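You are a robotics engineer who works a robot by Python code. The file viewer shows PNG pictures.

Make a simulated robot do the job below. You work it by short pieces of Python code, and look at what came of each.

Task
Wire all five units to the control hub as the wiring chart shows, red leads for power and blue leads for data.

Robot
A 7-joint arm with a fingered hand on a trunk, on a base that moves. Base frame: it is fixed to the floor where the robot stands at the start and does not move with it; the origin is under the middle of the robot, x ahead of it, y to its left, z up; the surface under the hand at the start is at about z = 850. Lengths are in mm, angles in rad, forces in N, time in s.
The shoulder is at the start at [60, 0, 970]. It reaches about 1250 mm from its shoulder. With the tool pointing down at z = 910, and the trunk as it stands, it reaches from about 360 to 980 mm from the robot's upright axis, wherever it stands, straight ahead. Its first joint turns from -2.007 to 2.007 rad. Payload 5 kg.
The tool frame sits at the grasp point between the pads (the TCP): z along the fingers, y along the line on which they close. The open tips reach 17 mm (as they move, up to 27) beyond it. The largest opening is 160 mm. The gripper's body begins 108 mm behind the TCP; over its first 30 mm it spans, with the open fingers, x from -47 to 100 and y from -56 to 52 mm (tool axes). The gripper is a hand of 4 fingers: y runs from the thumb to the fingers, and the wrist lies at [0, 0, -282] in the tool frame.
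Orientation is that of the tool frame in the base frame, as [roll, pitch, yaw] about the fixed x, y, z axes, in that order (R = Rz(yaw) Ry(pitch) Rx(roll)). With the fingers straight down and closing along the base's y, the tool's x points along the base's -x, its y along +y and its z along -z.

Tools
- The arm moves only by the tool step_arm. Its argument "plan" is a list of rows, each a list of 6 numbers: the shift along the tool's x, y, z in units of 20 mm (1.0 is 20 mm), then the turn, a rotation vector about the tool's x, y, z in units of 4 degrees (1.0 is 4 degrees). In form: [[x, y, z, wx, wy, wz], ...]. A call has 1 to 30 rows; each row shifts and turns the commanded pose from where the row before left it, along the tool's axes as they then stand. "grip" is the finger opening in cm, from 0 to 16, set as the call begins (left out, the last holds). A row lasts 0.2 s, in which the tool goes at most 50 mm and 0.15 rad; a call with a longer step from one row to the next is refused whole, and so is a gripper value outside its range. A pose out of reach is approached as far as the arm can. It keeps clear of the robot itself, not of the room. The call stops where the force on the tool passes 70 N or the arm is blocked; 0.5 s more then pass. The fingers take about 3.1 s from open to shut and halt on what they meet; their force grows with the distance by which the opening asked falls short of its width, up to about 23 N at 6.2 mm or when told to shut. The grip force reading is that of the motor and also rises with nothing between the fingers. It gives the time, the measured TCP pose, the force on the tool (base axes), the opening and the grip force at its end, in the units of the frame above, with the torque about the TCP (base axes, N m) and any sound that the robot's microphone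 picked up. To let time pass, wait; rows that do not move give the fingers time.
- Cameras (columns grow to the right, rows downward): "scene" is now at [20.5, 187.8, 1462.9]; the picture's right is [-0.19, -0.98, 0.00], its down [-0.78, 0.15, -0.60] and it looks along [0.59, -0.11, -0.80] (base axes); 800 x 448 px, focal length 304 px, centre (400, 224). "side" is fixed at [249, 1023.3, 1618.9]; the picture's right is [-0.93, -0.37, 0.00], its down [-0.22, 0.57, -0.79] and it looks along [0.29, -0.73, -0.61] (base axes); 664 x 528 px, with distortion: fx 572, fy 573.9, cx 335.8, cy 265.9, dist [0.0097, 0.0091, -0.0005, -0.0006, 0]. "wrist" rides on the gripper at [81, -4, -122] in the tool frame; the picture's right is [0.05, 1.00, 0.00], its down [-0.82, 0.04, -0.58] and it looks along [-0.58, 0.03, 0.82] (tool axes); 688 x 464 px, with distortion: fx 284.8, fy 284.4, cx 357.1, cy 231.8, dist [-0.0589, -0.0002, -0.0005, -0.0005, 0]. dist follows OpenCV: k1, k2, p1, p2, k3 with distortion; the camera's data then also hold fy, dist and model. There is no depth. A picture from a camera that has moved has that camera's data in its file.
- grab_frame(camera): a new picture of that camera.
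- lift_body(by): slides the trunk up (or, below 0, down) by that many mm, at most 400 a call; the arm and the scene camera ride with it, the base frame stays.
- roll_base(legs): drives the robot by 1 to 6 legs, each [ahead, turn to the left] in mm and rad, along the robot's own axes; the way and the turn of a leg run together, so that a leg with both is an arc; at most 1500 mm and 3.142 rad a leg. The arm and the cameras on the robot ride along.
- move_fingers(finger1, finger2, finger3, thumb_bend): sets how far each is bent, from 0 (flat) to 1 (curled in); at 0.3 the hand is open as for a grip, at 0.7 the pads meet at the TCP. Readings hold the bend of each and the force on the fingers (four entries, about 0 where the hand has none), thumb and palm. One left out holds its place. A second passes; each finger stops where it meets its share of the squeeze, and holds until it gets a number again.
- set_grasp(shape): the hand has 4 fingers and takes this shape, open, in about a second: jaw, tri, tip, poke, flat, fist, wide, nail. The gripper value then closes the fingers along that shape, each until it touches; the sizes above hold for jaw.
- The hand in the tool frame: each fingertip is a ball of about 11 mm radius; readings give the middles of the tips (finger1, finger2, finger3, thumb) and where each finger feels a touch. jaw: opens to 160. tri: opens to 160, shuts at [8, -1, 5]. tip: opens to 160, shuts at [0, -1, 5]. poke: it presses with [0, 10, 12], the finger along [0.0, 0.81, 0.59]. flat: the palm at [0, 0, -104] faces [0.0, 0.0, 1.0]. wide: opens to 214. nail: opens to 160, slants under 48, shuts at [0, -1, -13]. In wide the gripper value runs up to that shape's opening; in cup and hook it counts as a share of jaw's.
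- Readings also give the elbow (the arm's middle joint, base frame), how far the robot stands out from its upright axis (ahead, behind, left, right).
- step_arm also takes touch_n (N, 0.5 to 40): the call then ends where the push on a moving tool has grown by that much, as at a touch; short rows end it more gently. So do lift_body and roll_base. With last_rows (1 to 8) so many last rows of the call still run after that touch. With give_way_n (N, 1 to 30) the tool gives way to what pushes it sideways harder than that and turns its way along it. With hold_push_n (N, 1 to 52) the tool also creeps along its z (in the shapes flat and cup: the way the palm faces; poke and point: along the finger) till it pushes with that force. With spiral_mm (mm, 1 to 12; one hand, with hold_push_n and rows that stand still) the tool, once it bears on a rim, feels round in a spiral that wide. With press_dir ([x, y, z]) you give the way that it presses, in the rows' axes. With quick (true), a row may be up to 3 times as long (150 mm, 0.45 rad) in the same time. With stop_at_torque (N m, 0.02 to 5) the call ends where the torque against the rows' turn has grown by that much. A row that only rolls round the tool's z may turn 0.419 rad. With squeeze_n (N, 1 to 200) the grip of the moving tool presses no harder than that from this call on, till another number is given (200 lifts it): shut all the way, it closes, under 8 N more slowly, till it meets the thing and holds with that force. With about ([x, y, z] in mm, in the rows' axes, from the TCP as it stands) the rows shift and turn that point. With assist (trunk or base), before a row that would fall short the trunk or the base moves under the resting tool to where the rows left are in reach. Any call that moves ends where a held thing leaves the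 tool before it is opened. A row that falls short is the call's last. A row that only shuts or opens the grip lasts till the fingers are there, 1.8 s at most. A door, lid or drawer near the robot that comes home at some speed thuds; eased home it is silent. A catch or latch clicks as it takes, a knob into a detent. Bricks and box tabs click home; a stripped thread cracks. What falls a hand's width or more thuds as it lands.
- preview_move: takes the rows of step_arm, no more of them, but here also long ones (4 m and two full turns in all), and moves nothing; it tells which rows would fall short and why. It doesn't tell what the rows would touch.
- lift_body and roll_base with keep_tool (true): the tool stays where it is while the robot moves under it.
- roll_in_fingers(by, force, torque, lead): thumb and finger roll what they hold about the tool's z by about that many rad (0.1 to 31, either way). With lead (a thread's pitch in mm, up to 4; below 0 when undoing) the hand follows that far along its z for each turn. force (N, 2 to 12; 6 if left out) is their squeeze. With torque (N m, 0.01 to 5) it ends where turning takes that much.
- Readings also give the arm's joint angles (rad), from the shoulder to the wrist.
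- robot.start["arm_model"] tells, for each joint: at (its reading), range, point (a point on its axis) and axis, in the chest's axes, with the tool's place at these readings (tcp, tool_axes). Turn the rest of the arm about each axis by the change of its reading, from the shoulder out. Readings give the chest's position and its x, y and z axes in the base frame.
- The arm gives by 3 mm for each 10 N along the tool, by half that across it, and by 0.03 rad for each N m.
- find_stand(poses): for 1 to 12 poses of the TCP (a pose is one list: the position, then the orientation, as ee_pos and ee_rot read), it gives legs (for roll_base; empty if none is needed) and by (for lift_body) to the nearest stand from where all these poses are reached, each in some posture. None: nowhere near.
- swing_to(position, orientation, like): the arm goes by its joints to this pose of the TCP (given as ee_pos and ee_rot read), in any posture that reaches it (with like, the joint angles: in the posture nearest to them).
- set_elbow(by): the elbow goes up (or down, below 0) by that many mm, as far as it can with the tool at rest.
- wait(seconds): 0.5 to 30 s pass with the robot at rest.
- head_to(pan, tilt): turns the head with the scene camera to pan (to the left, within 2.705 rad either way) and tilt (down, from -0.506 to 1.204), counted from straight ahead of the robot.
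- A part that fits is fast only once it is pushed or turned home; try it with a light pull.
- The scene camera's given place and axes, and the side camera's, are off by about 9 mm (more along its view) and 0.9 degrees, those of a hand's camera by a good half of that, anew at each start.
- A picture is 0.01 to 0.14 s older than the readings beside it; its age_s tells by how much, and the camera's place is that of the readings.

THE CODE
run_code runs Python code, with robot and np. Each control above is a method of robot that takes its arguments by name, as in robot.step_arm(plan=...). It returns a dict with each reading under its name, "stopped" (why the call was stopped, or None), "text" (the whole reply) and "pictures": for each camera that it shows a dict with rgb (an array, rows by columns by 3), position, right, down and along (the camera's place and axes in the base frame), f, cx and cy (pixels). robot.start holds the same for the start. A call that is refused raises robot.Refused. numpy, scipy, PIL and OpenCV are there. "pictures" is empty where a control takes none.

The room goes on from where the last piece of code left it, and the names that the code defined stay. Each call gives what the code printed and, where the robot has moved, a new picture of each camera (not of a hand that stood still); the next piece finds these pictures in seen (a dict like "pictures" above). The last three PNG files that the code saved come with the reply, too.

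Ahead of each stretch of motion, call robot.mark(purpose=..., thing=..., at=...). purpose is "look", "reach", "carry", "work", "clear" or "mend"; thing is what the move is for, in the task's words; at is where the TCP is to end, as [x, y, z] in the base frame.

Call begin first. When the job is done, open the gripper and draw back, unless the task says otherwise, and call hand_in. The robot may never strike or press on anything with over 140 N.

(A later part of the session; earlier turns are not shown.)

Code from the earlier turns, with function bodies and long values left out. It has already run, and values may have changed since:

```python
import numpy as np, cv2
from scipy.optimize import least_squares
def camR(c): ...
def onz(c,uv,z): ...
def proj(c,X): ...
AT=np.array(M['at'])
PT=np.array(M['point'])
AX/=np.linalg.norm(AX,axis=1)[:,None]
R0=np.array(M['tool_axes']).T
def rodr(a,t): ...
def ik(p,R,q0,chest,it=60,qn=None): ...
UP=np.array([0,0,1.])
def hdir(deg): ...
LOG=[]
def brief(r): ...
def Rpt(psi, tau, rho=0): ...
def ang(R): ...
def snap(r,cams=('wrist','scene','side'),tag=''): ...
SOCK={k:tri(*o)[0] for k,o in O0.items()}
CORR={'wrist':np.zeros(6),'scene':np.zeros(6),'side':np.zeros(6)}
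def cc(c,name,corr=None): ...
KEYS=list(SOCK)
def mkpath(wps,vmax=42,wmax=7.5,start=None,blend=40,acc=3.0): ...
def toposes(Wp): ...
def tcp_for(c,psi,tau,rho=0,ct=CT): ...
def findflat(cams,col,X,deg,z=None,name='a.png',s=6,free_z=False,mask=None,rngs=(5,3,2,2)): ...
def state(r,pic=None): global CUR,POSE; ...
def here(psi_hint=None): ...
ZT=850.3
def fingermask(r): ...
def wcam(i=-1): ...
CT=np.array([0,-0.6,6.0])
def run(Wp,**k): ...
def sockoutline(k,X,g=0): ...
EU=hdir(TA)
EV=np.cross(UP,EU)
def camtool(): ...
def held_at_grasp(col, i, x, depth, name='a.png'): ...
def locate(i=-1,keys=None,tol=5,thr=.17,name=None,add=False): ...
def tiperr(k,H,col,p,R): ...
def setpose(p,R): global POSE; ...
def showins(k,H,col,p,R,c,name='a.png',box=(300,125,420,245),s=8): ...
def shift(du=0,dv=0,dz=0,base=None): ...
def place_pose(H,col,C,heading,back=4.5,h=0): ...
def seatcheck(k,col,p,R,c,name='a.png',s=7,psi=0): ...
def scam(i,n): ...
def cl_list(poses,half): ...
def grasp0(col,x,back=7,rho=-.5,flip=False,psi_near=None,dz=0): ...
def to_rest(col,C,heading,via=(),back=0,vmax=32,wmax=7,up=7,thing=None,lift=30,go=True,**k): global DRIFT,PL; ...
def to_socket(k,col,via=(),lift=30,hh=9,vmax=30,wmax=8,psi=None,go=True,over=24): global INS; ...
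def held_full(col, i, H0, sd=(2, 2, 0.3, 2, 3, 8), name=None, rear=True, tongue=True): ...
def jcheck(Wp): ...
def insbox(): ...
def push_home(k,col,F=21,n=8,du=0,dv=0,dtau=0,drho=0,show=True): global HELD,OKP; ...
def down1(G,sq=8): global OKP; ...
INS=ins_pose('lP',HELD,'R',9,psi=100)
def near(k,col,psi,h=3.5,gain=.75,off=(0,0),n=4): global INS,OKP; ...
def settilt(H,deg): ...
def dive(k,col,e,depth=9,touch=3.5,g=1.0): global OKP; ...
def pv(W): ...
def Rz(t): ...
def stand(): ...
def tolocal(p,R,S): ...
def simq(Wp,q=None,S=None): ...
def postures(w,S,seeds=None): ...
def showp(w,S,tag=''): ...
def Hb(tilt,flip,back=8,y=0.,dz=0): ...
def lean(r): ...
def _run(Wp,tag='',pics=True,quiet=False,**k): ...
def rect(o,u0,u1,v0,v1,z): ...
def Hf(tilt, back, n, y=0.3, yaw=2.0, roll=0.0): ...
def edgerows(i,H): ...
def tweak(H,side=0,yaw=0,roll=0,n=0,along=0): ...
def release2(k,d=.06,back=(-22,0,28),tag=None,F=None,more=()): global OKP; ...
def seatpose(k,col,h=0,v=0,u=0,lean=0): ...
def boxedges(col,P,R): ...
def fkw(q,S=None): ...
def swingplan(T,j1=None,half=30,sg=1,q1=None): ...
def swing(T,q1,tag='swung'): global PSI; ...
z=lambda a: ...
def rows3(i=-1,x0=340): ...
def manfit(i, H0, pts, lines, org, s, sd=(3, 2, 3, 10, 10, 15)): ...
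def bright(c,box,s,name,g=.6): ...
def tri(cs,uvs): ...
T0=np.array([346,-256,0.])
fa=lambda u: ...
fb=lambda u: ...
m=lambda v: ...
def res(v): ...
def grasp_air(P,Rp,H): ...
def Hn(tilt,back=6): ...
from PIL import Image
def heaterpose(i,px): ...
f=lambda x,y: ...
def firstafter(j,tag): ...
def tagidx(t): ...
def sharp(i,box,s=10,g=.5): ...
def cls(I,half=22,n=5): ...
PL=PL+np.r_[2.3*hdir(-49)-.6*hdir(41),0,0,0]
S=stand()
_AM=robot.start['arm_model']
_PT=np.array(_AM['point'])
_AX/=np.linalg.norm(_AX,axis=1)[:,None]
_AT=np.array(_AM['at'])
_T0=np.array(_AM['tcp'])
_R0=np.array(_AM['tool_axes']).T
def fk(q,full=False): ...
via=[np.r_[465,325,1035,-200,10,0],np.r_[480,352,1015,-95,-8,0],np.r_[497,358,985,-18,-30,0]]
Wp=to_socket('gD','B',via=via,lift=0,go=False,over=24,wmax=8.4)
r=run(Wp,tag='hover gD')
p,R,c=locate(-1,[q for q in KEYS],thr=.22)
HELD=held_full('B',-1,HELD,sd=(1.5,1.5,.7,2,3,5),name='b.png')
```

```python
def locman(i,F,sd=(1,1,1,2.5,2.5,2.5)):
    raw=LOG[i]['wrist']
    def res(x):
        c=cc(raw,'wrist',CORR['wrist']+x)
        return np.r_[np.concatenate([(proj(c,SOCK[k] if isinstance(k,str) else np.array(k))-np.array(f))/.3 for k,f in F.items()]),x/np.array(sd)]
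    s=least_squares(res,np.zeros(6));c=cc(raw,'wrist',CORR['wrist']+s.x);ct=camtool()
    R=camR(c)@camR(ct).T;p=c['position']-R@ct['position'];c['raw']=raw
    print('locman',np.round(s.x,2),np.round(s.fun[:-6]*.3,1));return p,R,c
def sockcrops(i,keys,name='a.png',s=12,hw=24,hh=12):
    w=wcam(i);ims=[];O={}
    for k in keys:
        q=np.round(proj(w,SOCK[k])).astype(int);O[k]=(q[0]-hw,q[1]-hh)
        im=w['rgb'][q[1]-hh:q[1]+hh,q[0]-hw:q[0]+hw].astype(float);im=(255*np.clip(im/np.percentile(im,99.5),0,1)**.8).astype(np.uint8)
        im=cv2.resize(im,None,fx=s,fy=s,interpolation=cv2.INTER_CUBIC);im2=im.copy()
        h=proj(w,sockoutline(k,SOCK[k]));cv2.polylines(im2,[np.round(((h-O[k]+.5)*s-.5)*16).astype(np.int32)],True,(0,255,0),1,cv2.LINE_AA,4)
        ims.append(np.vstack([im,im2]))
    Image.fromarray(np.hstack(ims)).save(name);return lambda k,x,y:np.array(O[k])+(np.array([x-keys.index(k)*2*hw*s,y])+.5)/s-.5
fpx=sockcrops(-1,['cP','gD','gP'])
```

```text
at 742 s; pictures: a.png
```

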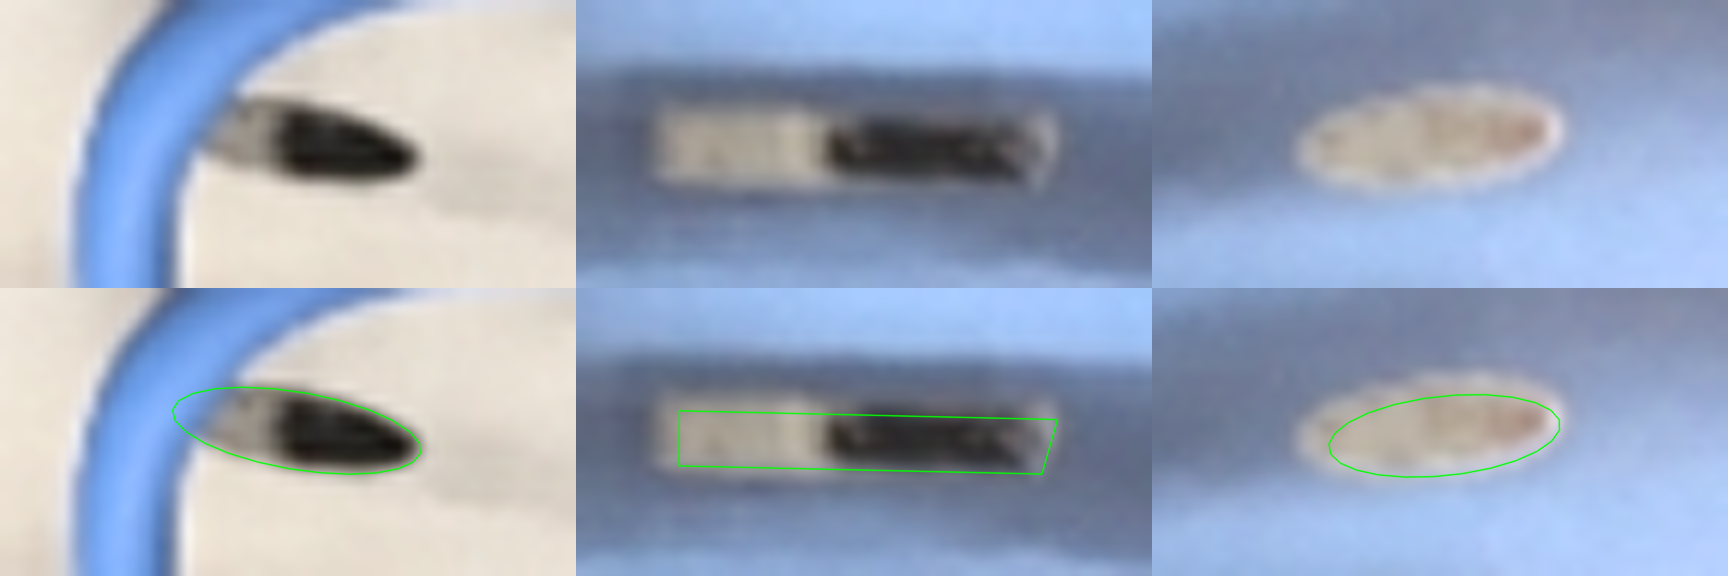

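```python
p,R,c=locman(-1,{'cP':fpx('cP',292,141),'gD':fpx('gD',853,147),'gP':fpx('gP',1432,139)});setpose(p,R)
HELD=settilt(HELD,31.5);e=tiperr('gD',HELD,'B',p,R)
r=near('gD','B',None,h=4.5,gain=.85,n=5)
fpx=sockcrops(-1,['cP','gD','gP'],name='b.png')
w=wcam(-1);showins('gD',HELD,'B',*POSE,w,s=6,box=insbox());e=tiperr('gD',HELD,'B',*POSE)
```

```text
locman [ 0.44  0.36 -0.28 -0.3  -0.38  1.55] [-0.1 -0.1  0.1  0.  -0.   0.1]
tip rel. socket (u,v,h) [-6.59 -2.1  11.36] lean u,v [-7.33 -0.29] yaw -1.3
correction [ 2.1  1.4 -6.7  1.6 -7.4  0.3] [(np.float64(6.5), 'unit g', 'nail'), (np.float64(12.4), 'feat g', 'nail'), (np.float64(20.2), 'unit c', 'thumb')]
t 743.8 stop None pos [498.6 356.5 925.3] psi/tau/roll [ -1.6 -58.4   2.3] F [-0.5  0.5 -0.5] open 133.1 gf 19.3
  bend [0.01, 0.67, 0.01, 0.66] ff [0.1, 19.6, 0.0, 0.0, 19.6, 0.0] tips [-0.9, 17.8, 6.1] [0.6, -19.6, 2.6] q [ 1.13  0.44 -0.56  2.41 -0.4  -0.74 -1.11]
  miss [-1.47 -1.09  0.4   0.04  0.17 -0.2 ] []
tip rel. socket (u,v,h) [-1.5  -1.29  4.89] lean u,v [-0.16 -0.21] yaw 0.0
at 744 s; pictures: scene, wrist, side, b.png, a.png
```

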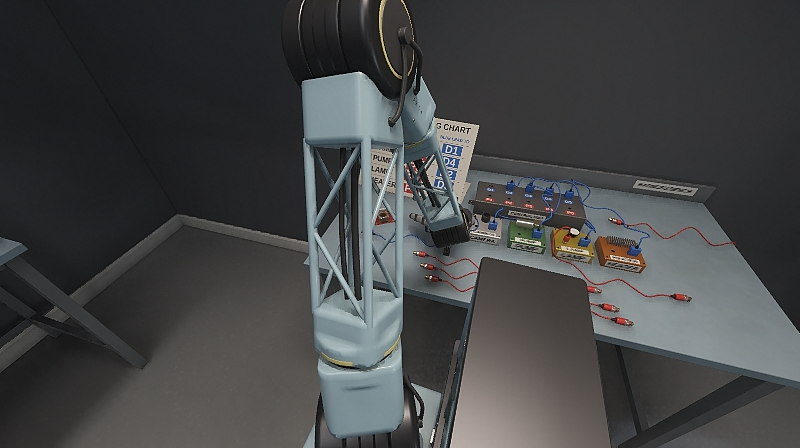

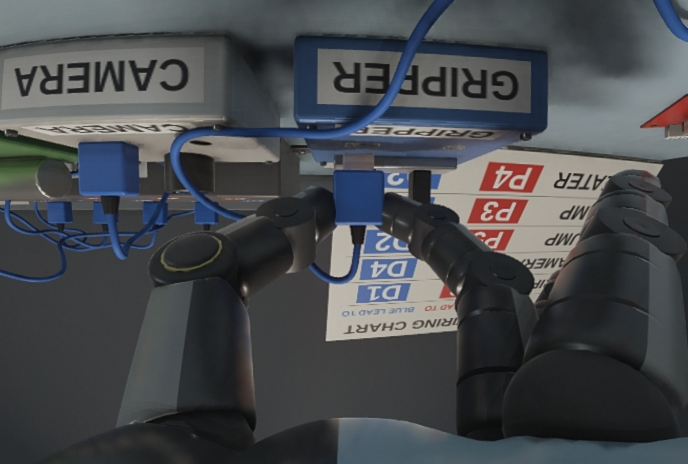

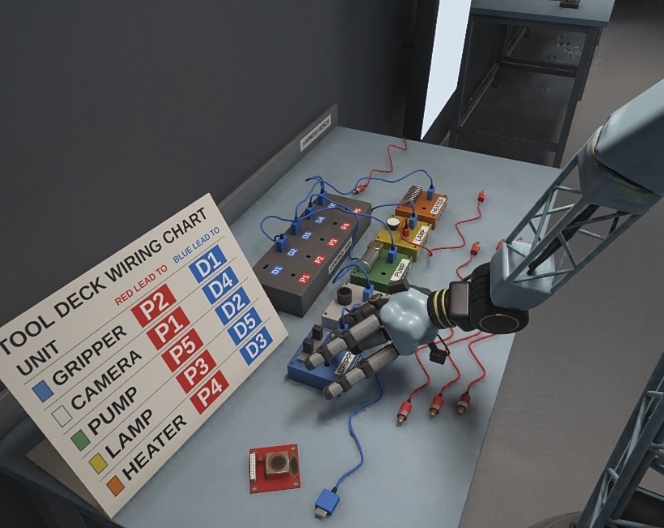

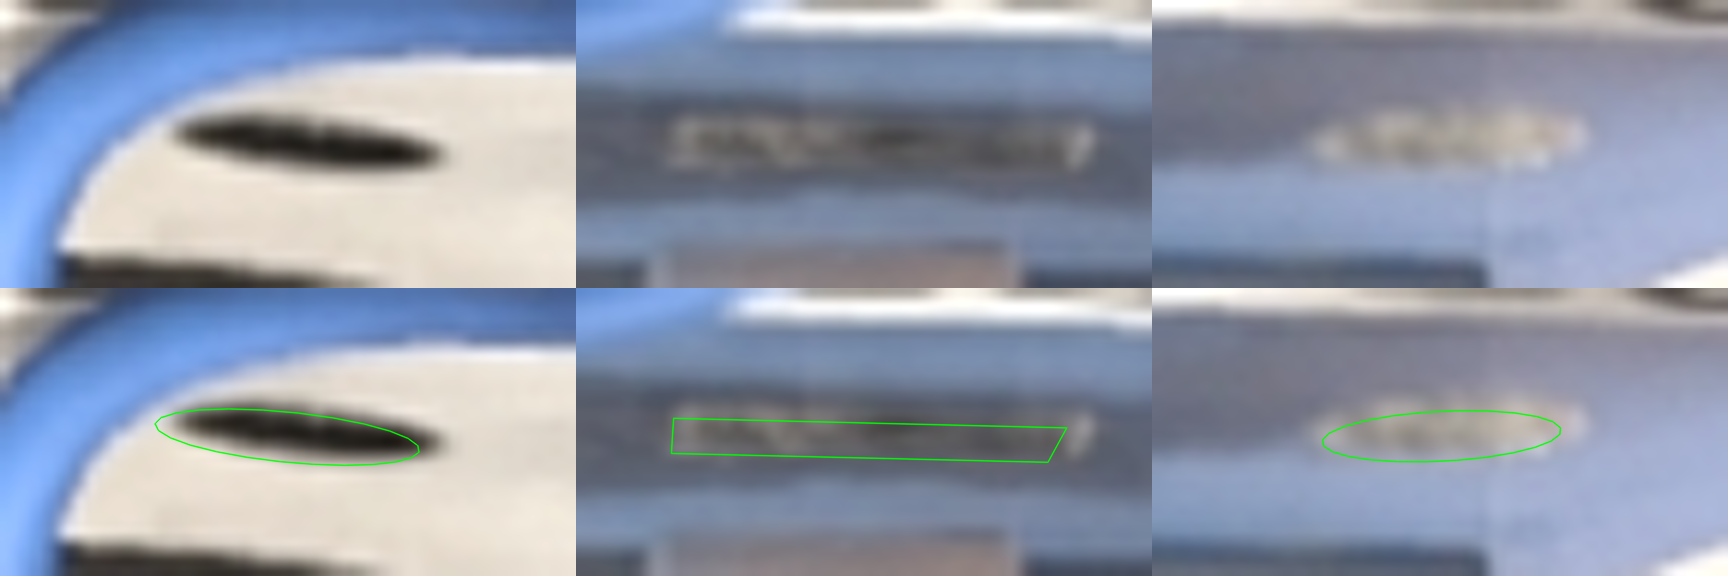

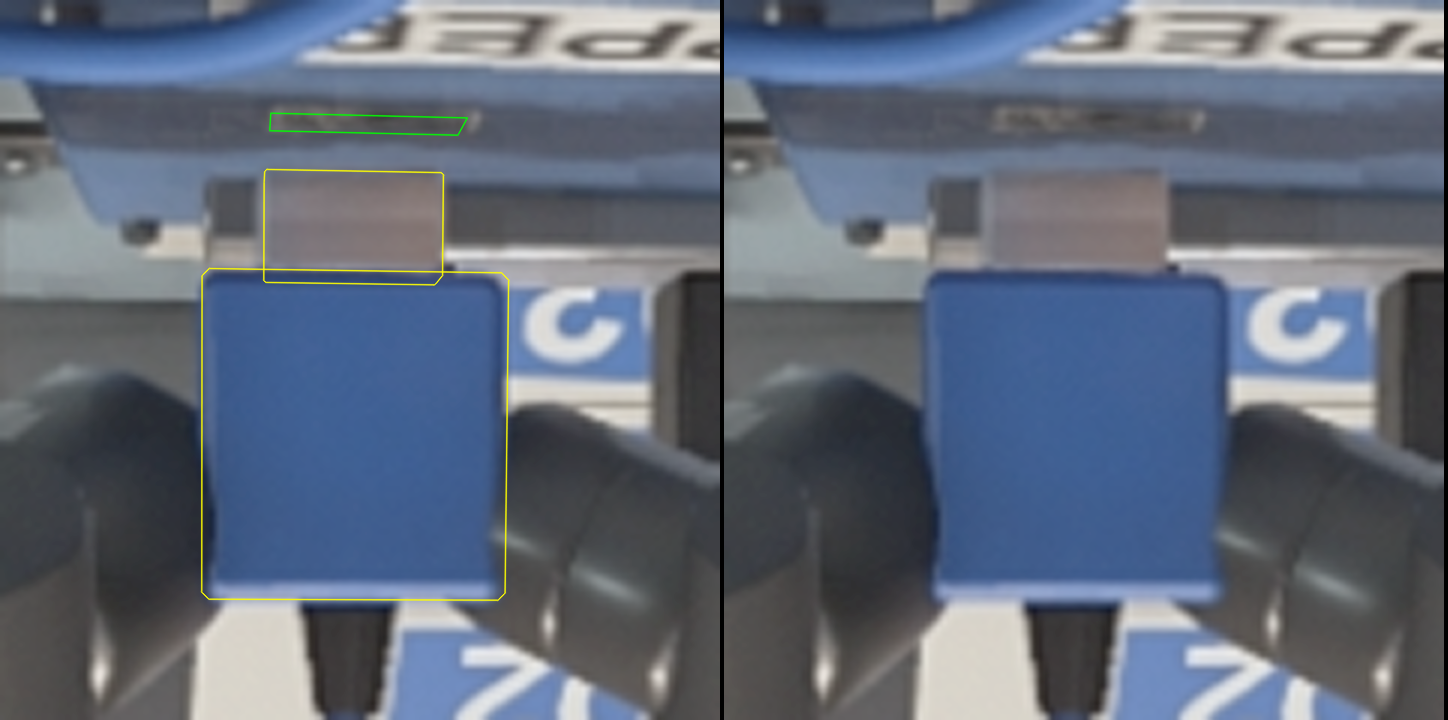

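```python
p,R,c=locman(-1,{'cP':fpx('cP',307,143),'gD':fpx('gD',878,143),'gP':fpx('gP',1448,138)});setpose(p,R)
e=tiperr('gD',HELD,'B',p,R);e[1]-=.25
e=dive('gD','B',e,depth=8,touch=4,g=1.1)
fpx=sockcrops(-1,['cP','gD','gP'],name='b.png')
```

```text
locman [-0.48  0.48 -0.46 -0.37 -0.66  0.86] [-0.  -0.1 -0.1  0.   0.1  0.1]
tip rel. socket (u,v,h) [-1.95 -1.86  5.39] lean u,v [-0.14 -0.15] yaw 0.0
t 746.3 stop stopped in row 10: the force on the tool changed by as much as was asked; the commanded pose now lies on the row's line, as far along as the tool got pos [503.  359.4 917.4] psi/tau/roll [ -1.7 -58.5   2.3] F [ 0.4 -0.3  1.1] open 133.1 gf 20.0
  bend [0.01, 0.67, 0.01, 0.66] ff [0.1, 20.0, 0.0, 0.0, 19.6, 0.0] tips [-0.9, 17.8, 6.1] [0.6, -19.6, 2.6] q [ 1.13  0.46 -0.56  2.4  -0.39 -0.75 -1.11]
  miss [ 2.21  1.09  3.21  0.12 -0.06  0.08] []
contact [([1.4, -3.3, -1.2], 29.2), ([-0.3, 8.0, 2.2], 15.5)] ff [0.1, 20.0, 0.0, 0.0, 19.6, 0.0] F [0.4, -0.3, 1.1] z 917.4 gap 37.4
locate [-1.45  0.72 -0.47 -0.47 -1.22 -0.59] {'cP': (np.float64(0.05), [-0.0, 0.0])}
tip rel. socket (u,v,h) [ 1.97  0.05 -3.23] lean u,v [-0.05 -0.1 ] yaw 0.1
at 746 s; pictures: scene, wrist, side, a.png, b.png
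```

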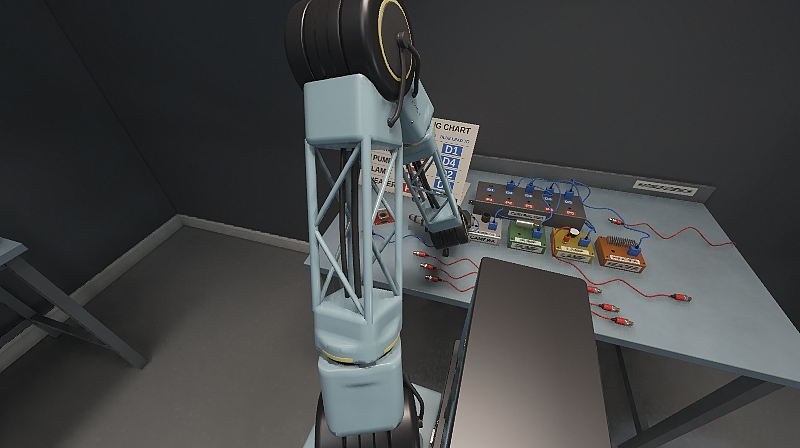

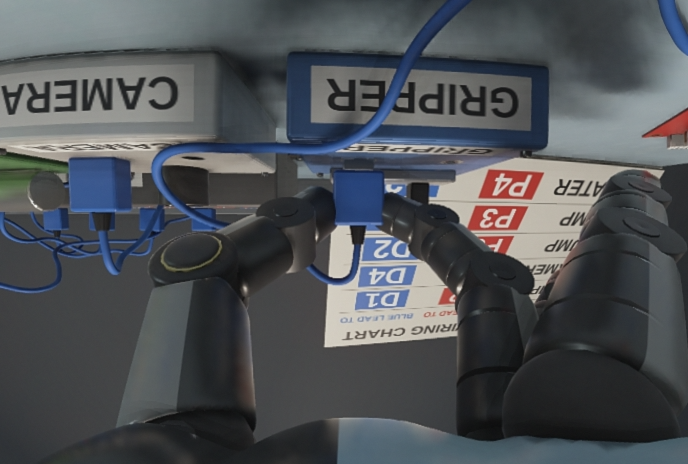

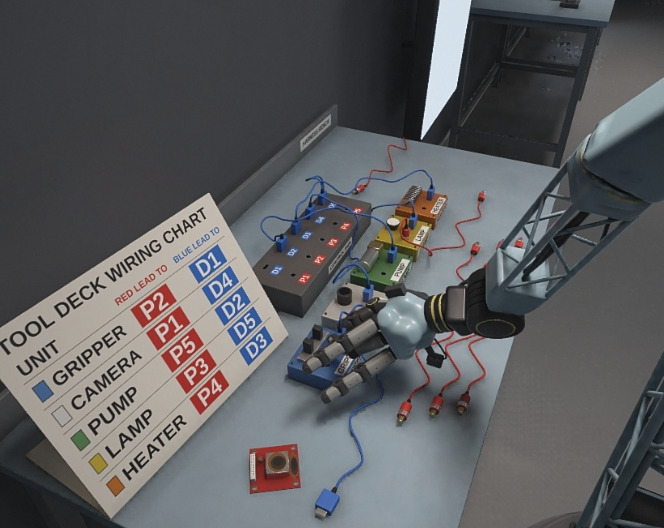

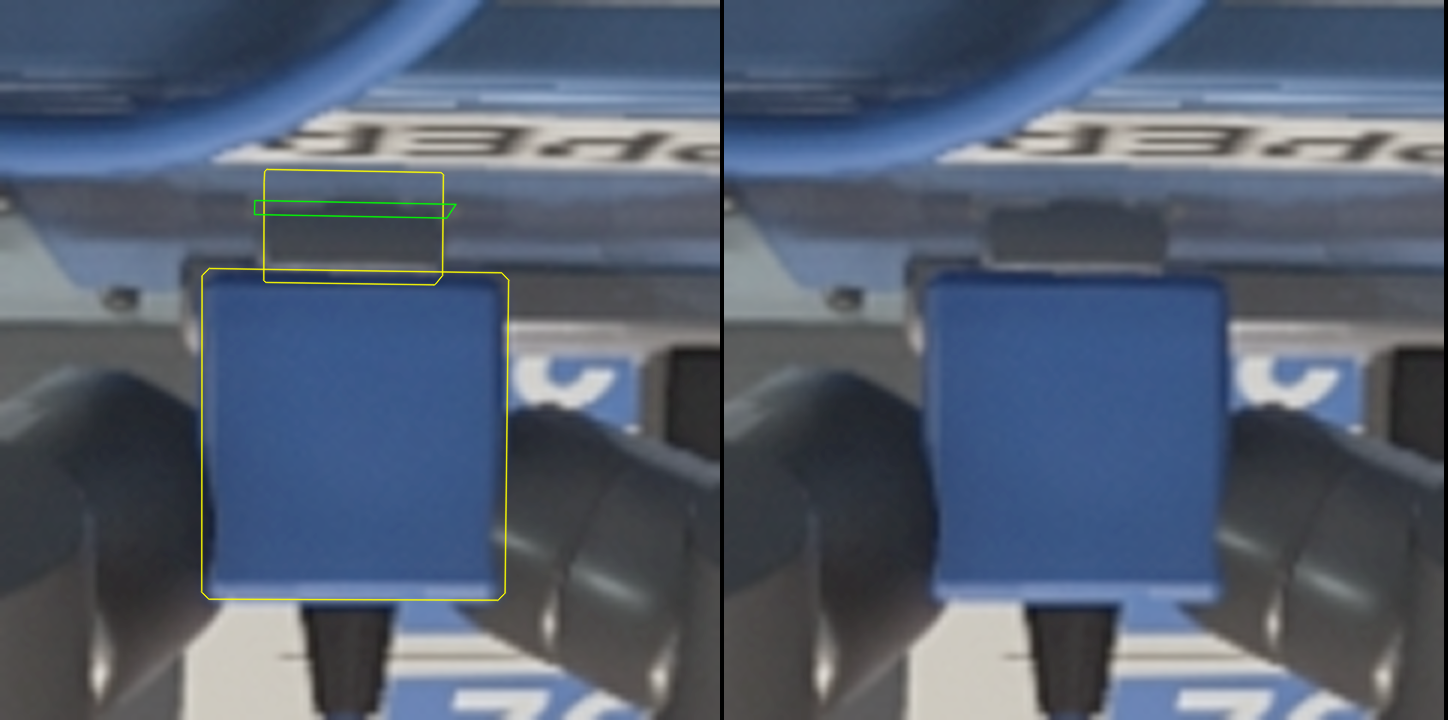

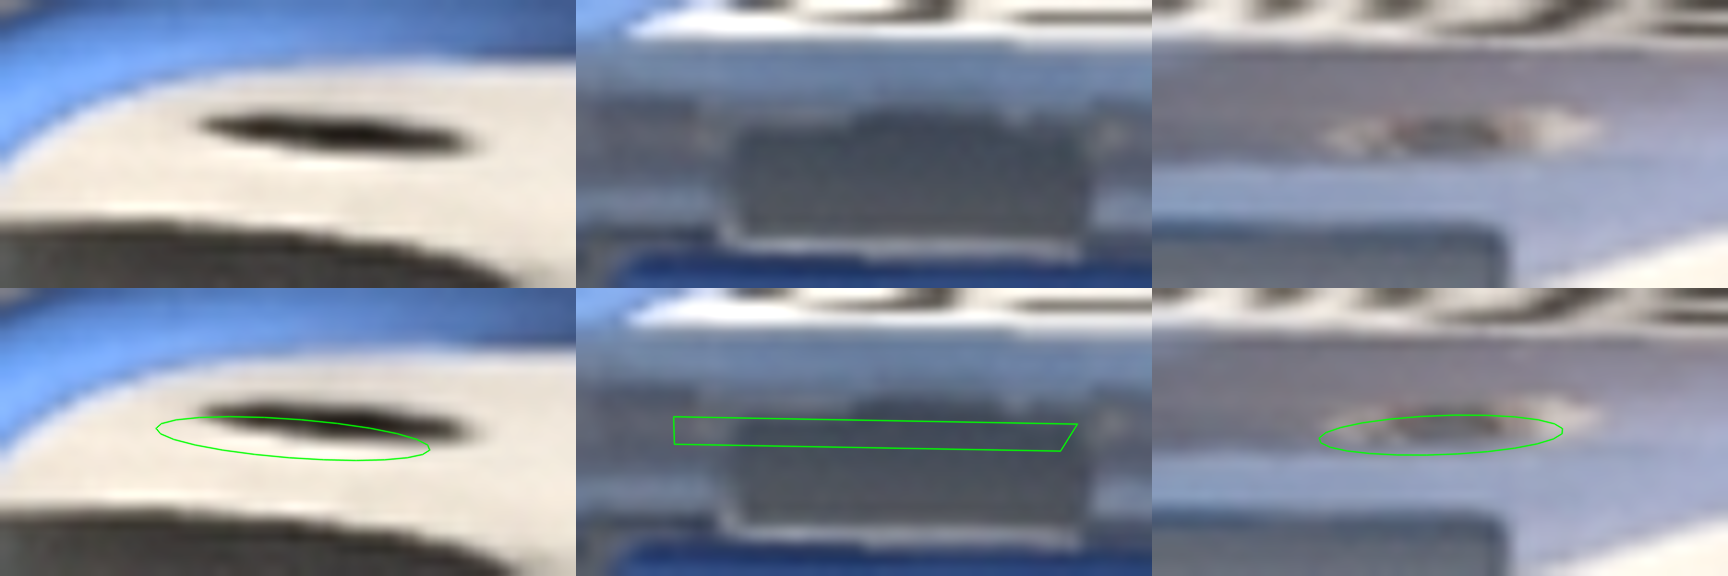

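```python
e=push_home('gD','B',F=21,n=11,du=0,dv=0);print(CUR['ft_torque'])
```

```text
t 748.9 stop None pos [502.1 360.9 908.1] psi/tau/roll [ -1.6 -59.2   2.4] F [ 1.98  0.38 14.77] open 133.0 gf 21.9
  bend [0.01, 0.67, 0.01, 0.66] ff [0.1, 21.4, 0.0, 0.1, 22.4, 0.0] tips [-0.9, 17.8, 6.1] [0.6, -19.4, 3.4] q [ 1.13  0.49 -0.56  2.4  -0.38 -0.79 -1.11]
  miss [-0.72  0.42 -8.41  0.05 -0.65 -0.03] []
[3.3, -1.1, 19.3] [None, [0.1, 14.0, 4.8], None, [-0.1, -11.5, 2.9]] sank 9.3
locate [-0.32  0.98 -0.02 -0.74 -0.3  -0.49] {'cP': (np.float64(0.05), [-0.0, 0.0])}
tip rel. socket (u,v,h) [  2.38   0.47 -11.01] lean u,v [ 0.64 -0.13] yaw 0.1
[0.02, -0.04, -0.06]
at 749 s; pictures: scene, wrist, side, a.png
```

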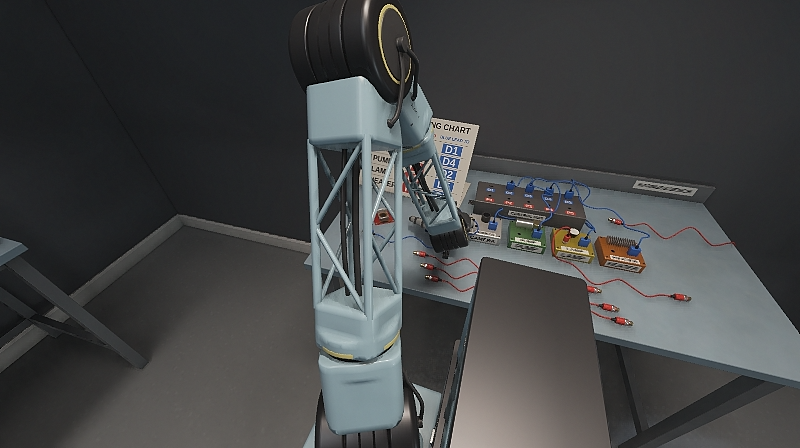

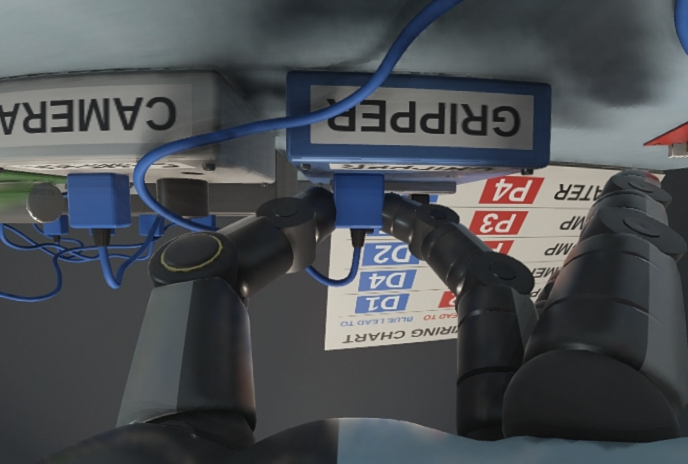

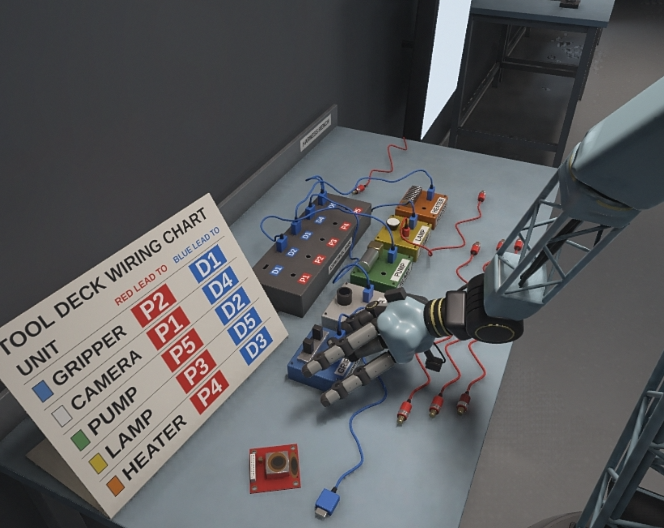

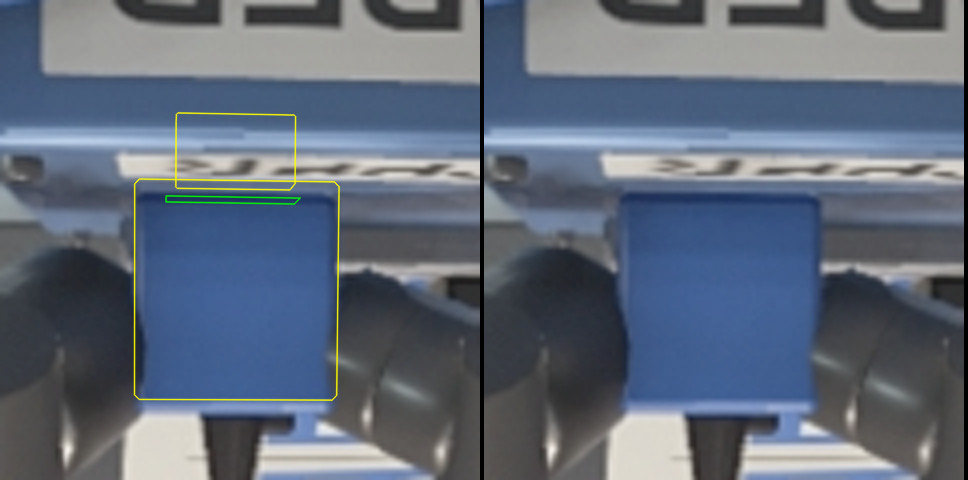

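```python
r=release2('gD',back=(-26,0,34),d=.055)
p,R,c=locate(-1,None,thr=.25)
for k in('gD','cD'): v=seatcheck(k,'B',p,R,c,name=None)
cs=scam(-1,'side');xa=findflat([cs],'B',onz(cs,np.array([327.,501]),ZT+6.3)[:2],85,name='a.png',s=10,rngs=(4,3,2,2))
```

```text
unloaded [1.1, 0.0, 3.6]
open [0.1, 29.8, 5.9] [-0.8, -32.5, 3.8] [0.0, 0.0, 0.1, 0.1, 0.1, 0.1] [0.1, 0.8, 0.7]
t 752.1 stop None pos [477.5 361.  940.7] psi/tau/roll [ -1.7 -58.4   2.7] F [ 0.   0.4 -0.5] open 147.6 gf 0.1
  bend [0.0, 0.61, 0.0, 0.6] ff [0.0, 0.0, 0.0, 0.0, 0.1, 0.0] tips [0.1, 29.8, 5.9] [-0.8, -32.5, 3.8] q [ 1.11  0.37 -0.58  2.46 -0.41 -0.72 -1.12]
  miss [ 0.05  0.32 -0.6   0.01 -0.04 -0.12] []
locate [-0.95  0.99 -0.79 -0.63 -1.3  -0.11] {'gP': (np.float64(0.19), [0.1, 0.1]), 'cP': (np.float64(0.06), [-0.0, 0.0])}
seat gD v,h,lean [ 0.27 -0.52  0.68] err 0.27
seat cD v,h,lean [-0.31  0.18  1.57] err 0.43
plug [421.64 621.08  87.39] err 0.50 [67]
at 752 s; pictures: scene, wrist, side, a.png
```

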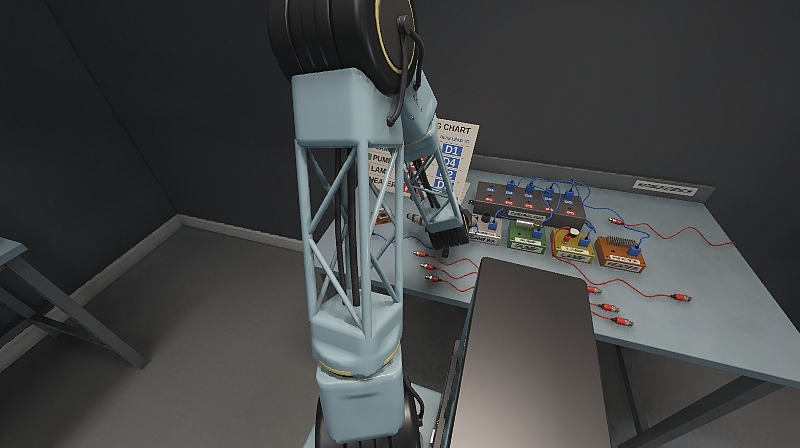

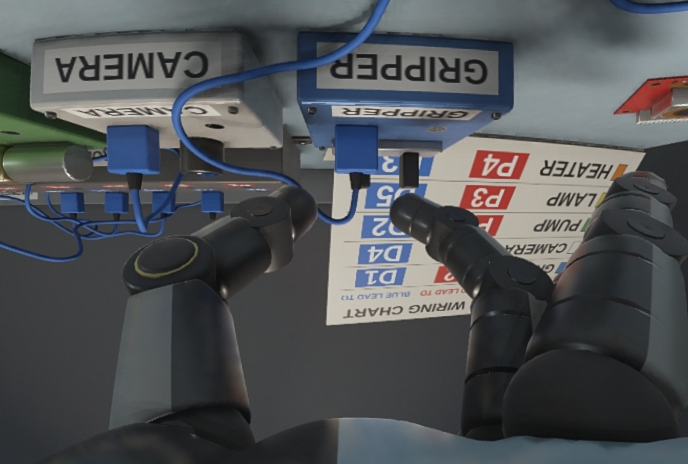

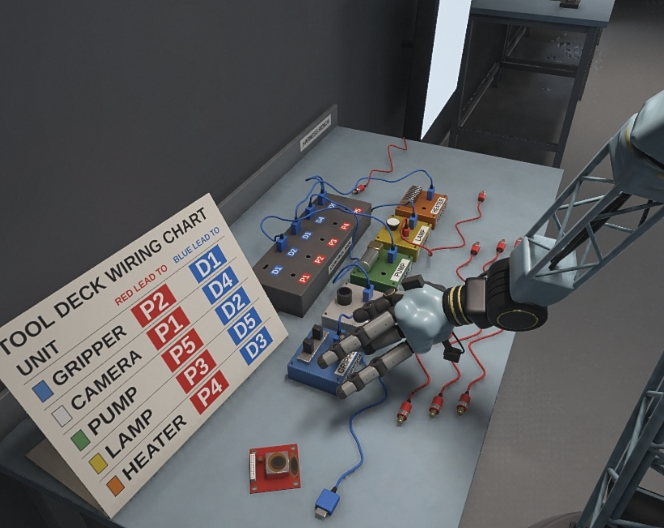

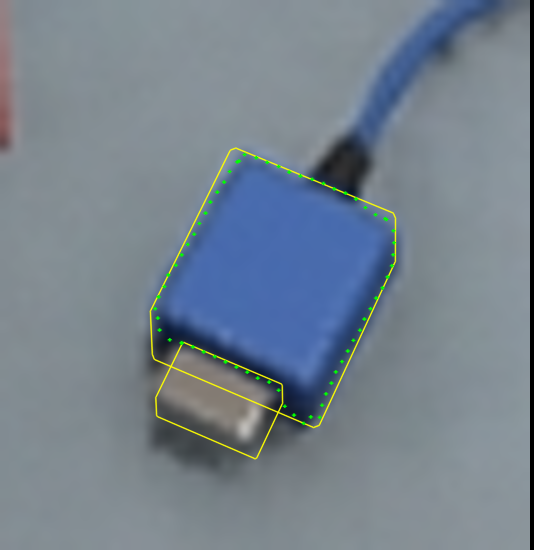

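```python
xa=np.array([421.6,621.,87.])
b=here();G=grasp0('B',xa,back=6.5,flip=True,psi_near=89);print(G,cls(G,30))
AP=SOCK['gP']-35.5*EU+27.8*EV;AP[2]=886.9
Hf0=(np.array([-6.,-.7,12.4]),np.array([[-1,0,0],[0,1.,0],[0,0,-1.]]).T)
T=place_pose(Hf0,'B',AP+6*hdir(-48),-48,back=-6);T[3]=-48;E_=tcp_for(T[:3]+Rpt(*T[3:])@CT-8*UP,T[3],-50,T[5])
DRIFT=True;print(T,cls(E_));DRIFT=False
W1=mkpath([shift(-8,0,50,b),np.r_[450,480,1010,30,-20,0],np.r_[424,600,965,80,0,0],G+z(34)],vmax=42,wmax=8.4,blend=35)
W2=mkpath([G,G+z(50),np.r_[455,580,935,20,0,0],np.r_[460,470,935,-45,0,0],T,E_],start=W1[-1],vmax=40,wmax=8)
for dy in(0,40,80):
    S=stand()+np.r_[dy*hdir(84)[:2],0,0];Q,E=simq(np.vstack([W1,W2]),S=S);n=len(W1)
    print(dy,'pick',np.round(Q[n+1],2),'rest',np.round(Q[-1],2),'err',np.round([E[n+1],E.max(),E[-1]],3))
```

```text
[420.22 614.53 869.2   89.     0.    -0.5 ] [(0.7, 'table', 'nail'), (124.6, 'unit g', 'cam'), (147.5, 'feat g', 'cam'), (168.2, 'plug gD', 'cam'), (178.9, 'chart', 'thumb')]
[478.33 434.62 905.6  -48.     0.     0.  ] [(-0.4, 'unit g', 'f2'), (8.6, 'table', 'f1d'), (36.7, 'feat g', 'f2'), (44.9, 'plug gD', 'nail'), (92.0, 'chart', 'f3d')]
0 pick [ 1.09  0.45 -0.16  1.94 -2.86 -0.75  0.05] rest [ 1.09  0.48 -0.05  2.18 -1.51  0.76  0.92] err [0.13 0.36 0.  ]
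40 pick [ 1.09  0.43 -0.22  1.97 -2.86 -0.75 -0.01] rest [ 1.09  0.46 -0.13  2.22 -1.58  0.7   0.95] err [0.1  0.31 0.  ]
80 pick [ 1.09  0.42 -0.28  2.   -2.86 -0.74 -0.07] rest [ 1.09  0.45 -0.22  2.25 -1.67  0.63  0.99] err [0.08 0.26 0.  ]
at 752 s; pictures: none, as the robot has not moved
```

```python
W1=mkpath([shift(-4,0,45,b)+[0,0,0,0,8,0],np.r_[468,385,1020,-10,-15,0],np.r_[445,500,1010,25,0,0],np.r_[424,600,965,80,0,0],G+z(34)],vmax=42,wmax=8.4,blend=30)
print(len(W1),pv(W1)[:300],cl_list(toposes(W1),30)[:3])
W2=mkpath([G,G+z(50),np.r_[455,580,935,20,0,0],np.r_[460,470,935,-45,0,0],T,E_],start=W1[-1],vmax=60,wmax=14)
Wall=np.vstack([W1[::2],W2[::2],W2[-1:]]);print(len(Wall),pv(Wall)[:300])
Q,E=simq(np.vstack([W1,W2]));n=len(W1);print(np.round(Q[n+1],2),np.round(Q[-1],2),E.max())
```

```text
22 every row is in reach [(np.float64(19.5), 'plug gD', 'thumb'), (np.float64(34.7), 'table', 'nail'), (np.float64(35.0), 'unit g', 'nail')]
21 would fall short: row 20 (row 20: the arm would meet the robot's body; short by 1.0 mm and 0.07 rad; another posture of the arm reaches the last pose; with assist the robot looks for a place from which the rows are in reach)
[ 1.09  0.46 -0.16  1.94 -2.86 -0.74  0.04] [ 1.09  0.48 -0.05  2.18 -1.51  0.76  0.92] 0.2624353863151424
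at 752 s; pictures: scene, wrist, side
```

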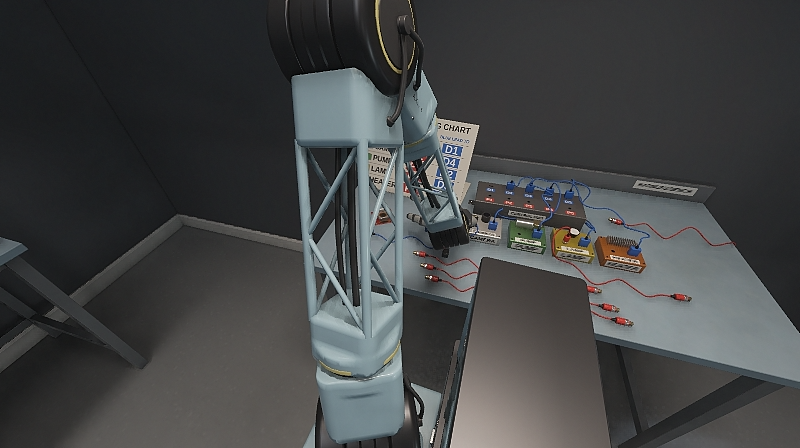

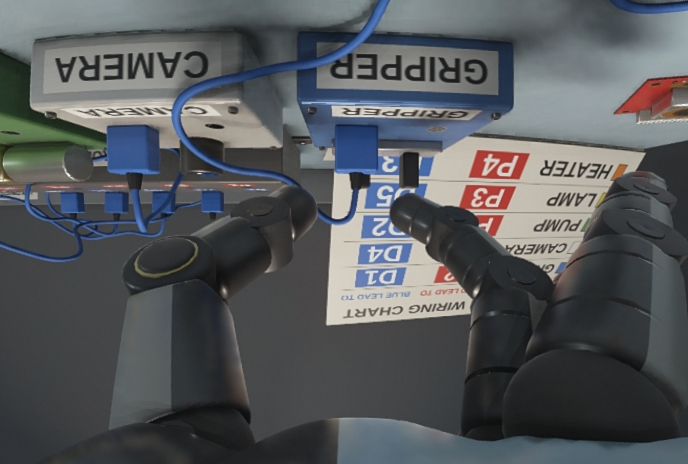

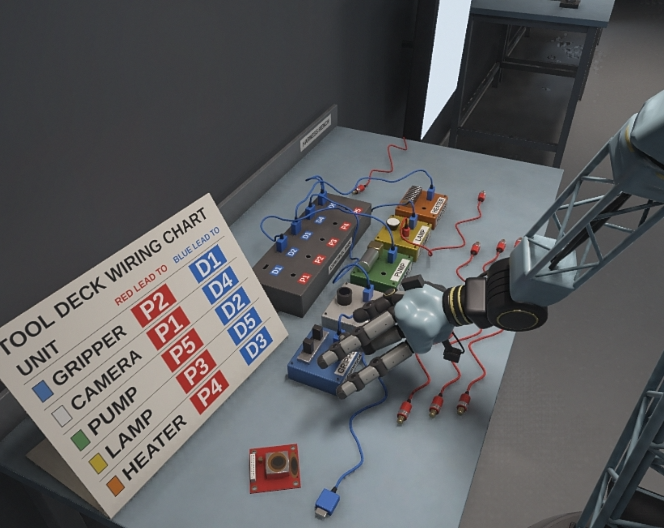

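```python
OKP=True
robot.mark(purpose='reach',thing='blue lead of the gripper, free end',at=G[:3].round().tolist())
r=run(W1,tag='hover',grip=3.7)
c=wcam(-1);x2=findflat([c],'B',xa[:2],xa[2],name='a.png',mask=fingermask(CUR),rngs=(8,5,3,2,2))
```

```text
t 759.4 stop None pos [417.8 614.6 905.4] psi/tau/roll [88.9  0.1 -0.7] F [-0.1 -0.5  0.7] open 36.5 gf 0.1
  bend [0.01, 0.61, 0.02, 0.61] ff [0.1, 0.0, 0.0, 0.0, 0.1, 0.0] tips [0.1, 29.8, 5.9] [0.0, -31.6, 4.3] q [ 1.58  0.48  0.53  1.92 -0.33  0.82 -2.52]
  miss [-2.8   0.12  1.94 -0.16 -0.06 -0.19] []
plug [422.74 624.84  83.54] err 0.37 [131]
at 759 s; pictures: scene, wrist, side, a.png
```

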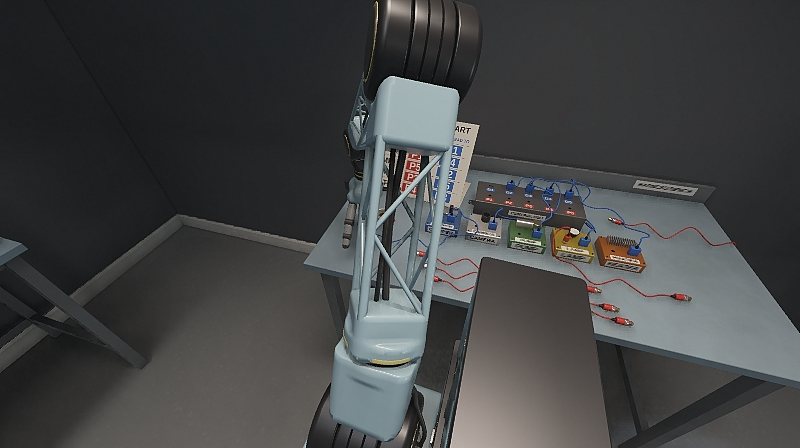

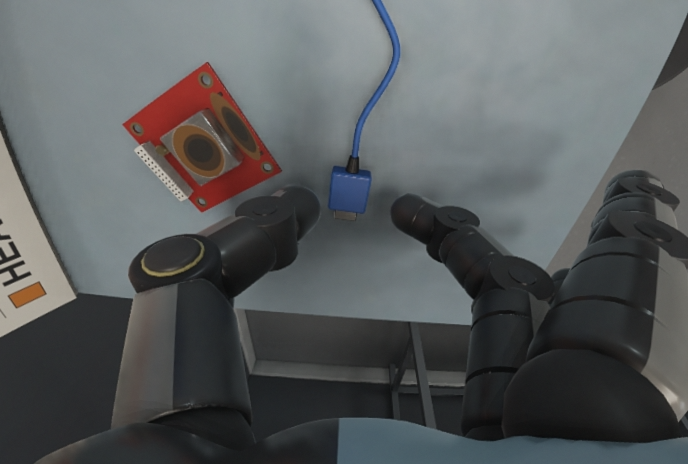

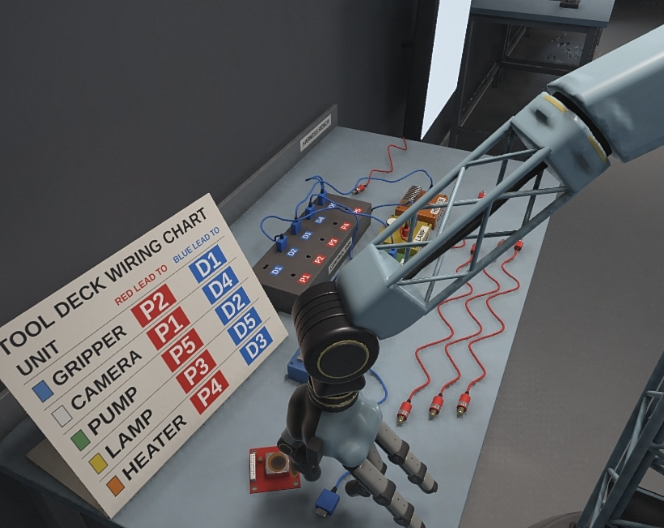

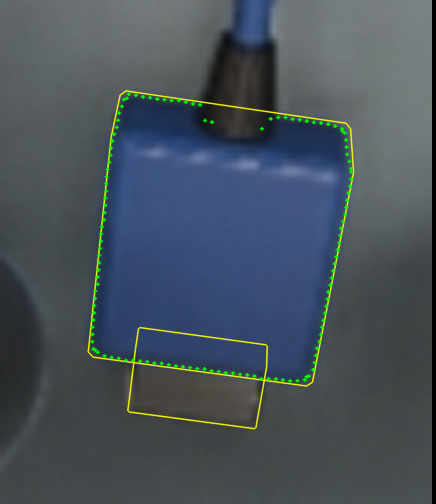

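```python
print('pcb corner',onz(c,np.array([282.,170]),ZT+3))
G=grasp0('B',x2,back=6.2,flip=True,psi_near=86);print(G)
r=down1(G,sq=5.5)
H0=held_at_grasp('B',-1,x2,19.0,name='a.png')
```

```text
pcb corner [467.61 613.72 853.3 ]
[421.   618.76 869.2   85.54   0.    -0.5 ]
touch True [None, [1.1, 28.1, 17.8], None, None] off [ 1.94  1.87  0.23 -0.07 -0.05 -0.12] pinch height 13.1 [0.0, 0.6, 0.1, 0.0, 0.4, 0.0] [-0.6, 0.6, 1.1]
held [-5.39  1.01 12.69] axis [-1.   -0.04  0.  ] w [-0.04  1.   -0.01] err 0.30 151 pose-depth 19.1
at 762 s; pictures: scene, wrist, side, a.png
```

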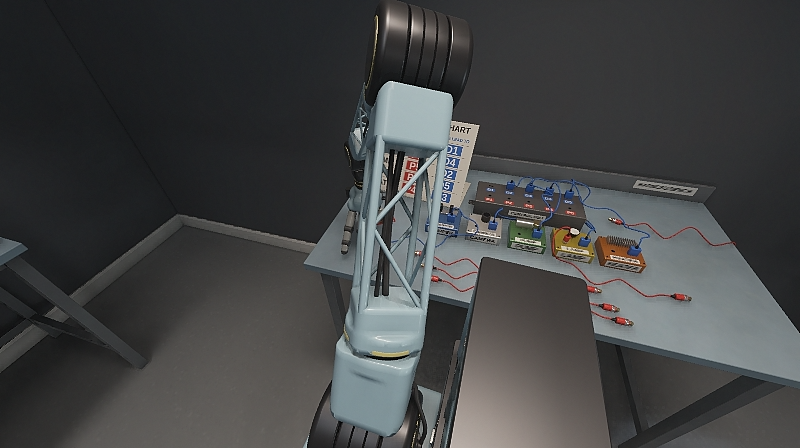

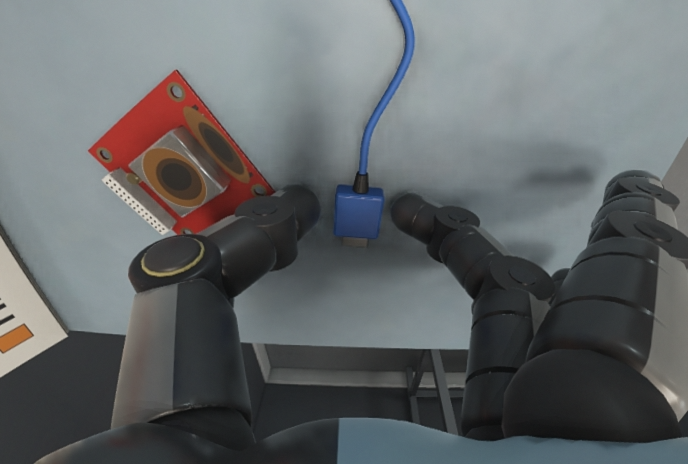

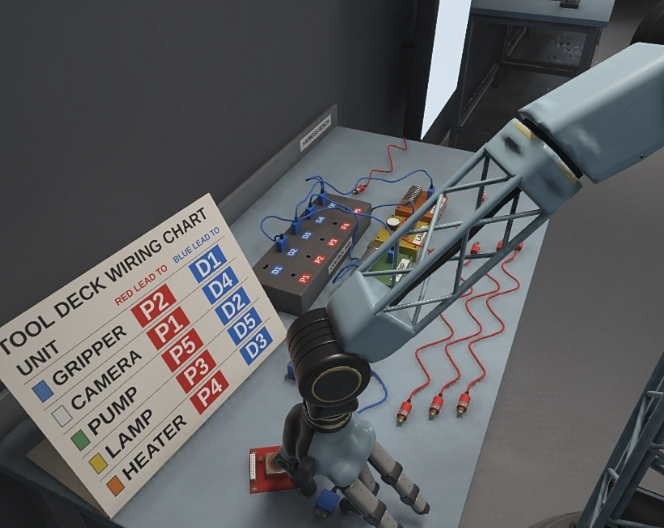

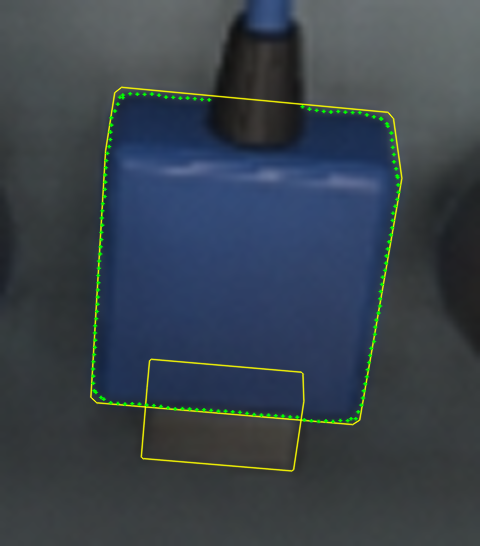

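```python
r=state(robot.step_arm(plan=[[0]*6]*3,grip=0,squeeze_n=5.5,hold_push_n=4));brief(r);print(r.get('touch'))
snap(r,cams=('wrist',),tag='pinched')
HELD=held_at_grasp('B',-1,x2,18.6,name='b.png')
C=AP+6.5*hdir(-47);h=here()
via=[np.r_[450,618,925,45,0,-.6],np.r_[468,560,932,-15,0,-.6],np.r_[462,465,934,-44,0,-.6]]
Wp=to_rest('B',C,-47,via=via,back=HELD[0][0],lift=32,up=8,vmax=26,wmax=7,go=False)
E_=tcp_for(PL[:3]+Rpt(*PL[3:])@CT-8*UP,PL[3],-50,PL[5]);Q,E=simq(np.vstack([Wp,PL+np.outer(np.linspace(0,1,6),E_-PL)]));print(np.round(Q[-1],2),E.max())
```

```text
t 763.6 stop None pos [423.  619.1 866.9] psi/tau/roll [85.5 -0.2 -0.7] F [0.28 0.38 3.6 ] open 22.9 gf 5.4
  bend [0.11, 0.64, 0.12, 0.65] ff [0.0, 6.1, 0.1, 0.0, 6.4, 0.0] tips [0.3, 22.8, 5.7] [-0.1, -22.5, 3.7] q [ 1.54  0.53  0.49  1.92 -0.36  0.76 -2.44]
[None, [0.3, 15.3, 9.0], None, [0.0, -15.6, 8.6]]
held [-5.16  0.03 12.3 ] axis [-1.    0.01  0.  ] w [ 0.01  1.   -0.01] err 0.38 95 pose-depth 18.7
place [478.37 434.   905.5  -47.72  -0.03  -0.81] [(np.float64(-1.1), 'unit g', 'f2'), (np.float64(9.4), 'table', 'f1d'), (np.float64(36.5), 'feat g', 'f2'), (np.float64(44.7), 'plug gD', 'nail')]
clear: table/nail 0.6@0, table/f2 1.4@0, table/thumb 2.5@0, table/f1d 3.3@0
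25 rows; every row is in reach
[ 1.09  0.48 -0.05  2.17 -1.5   0.77  0.89] 9.629103226487467e-05
at 764 s; pictures: scene, wrist, side, b.png
```

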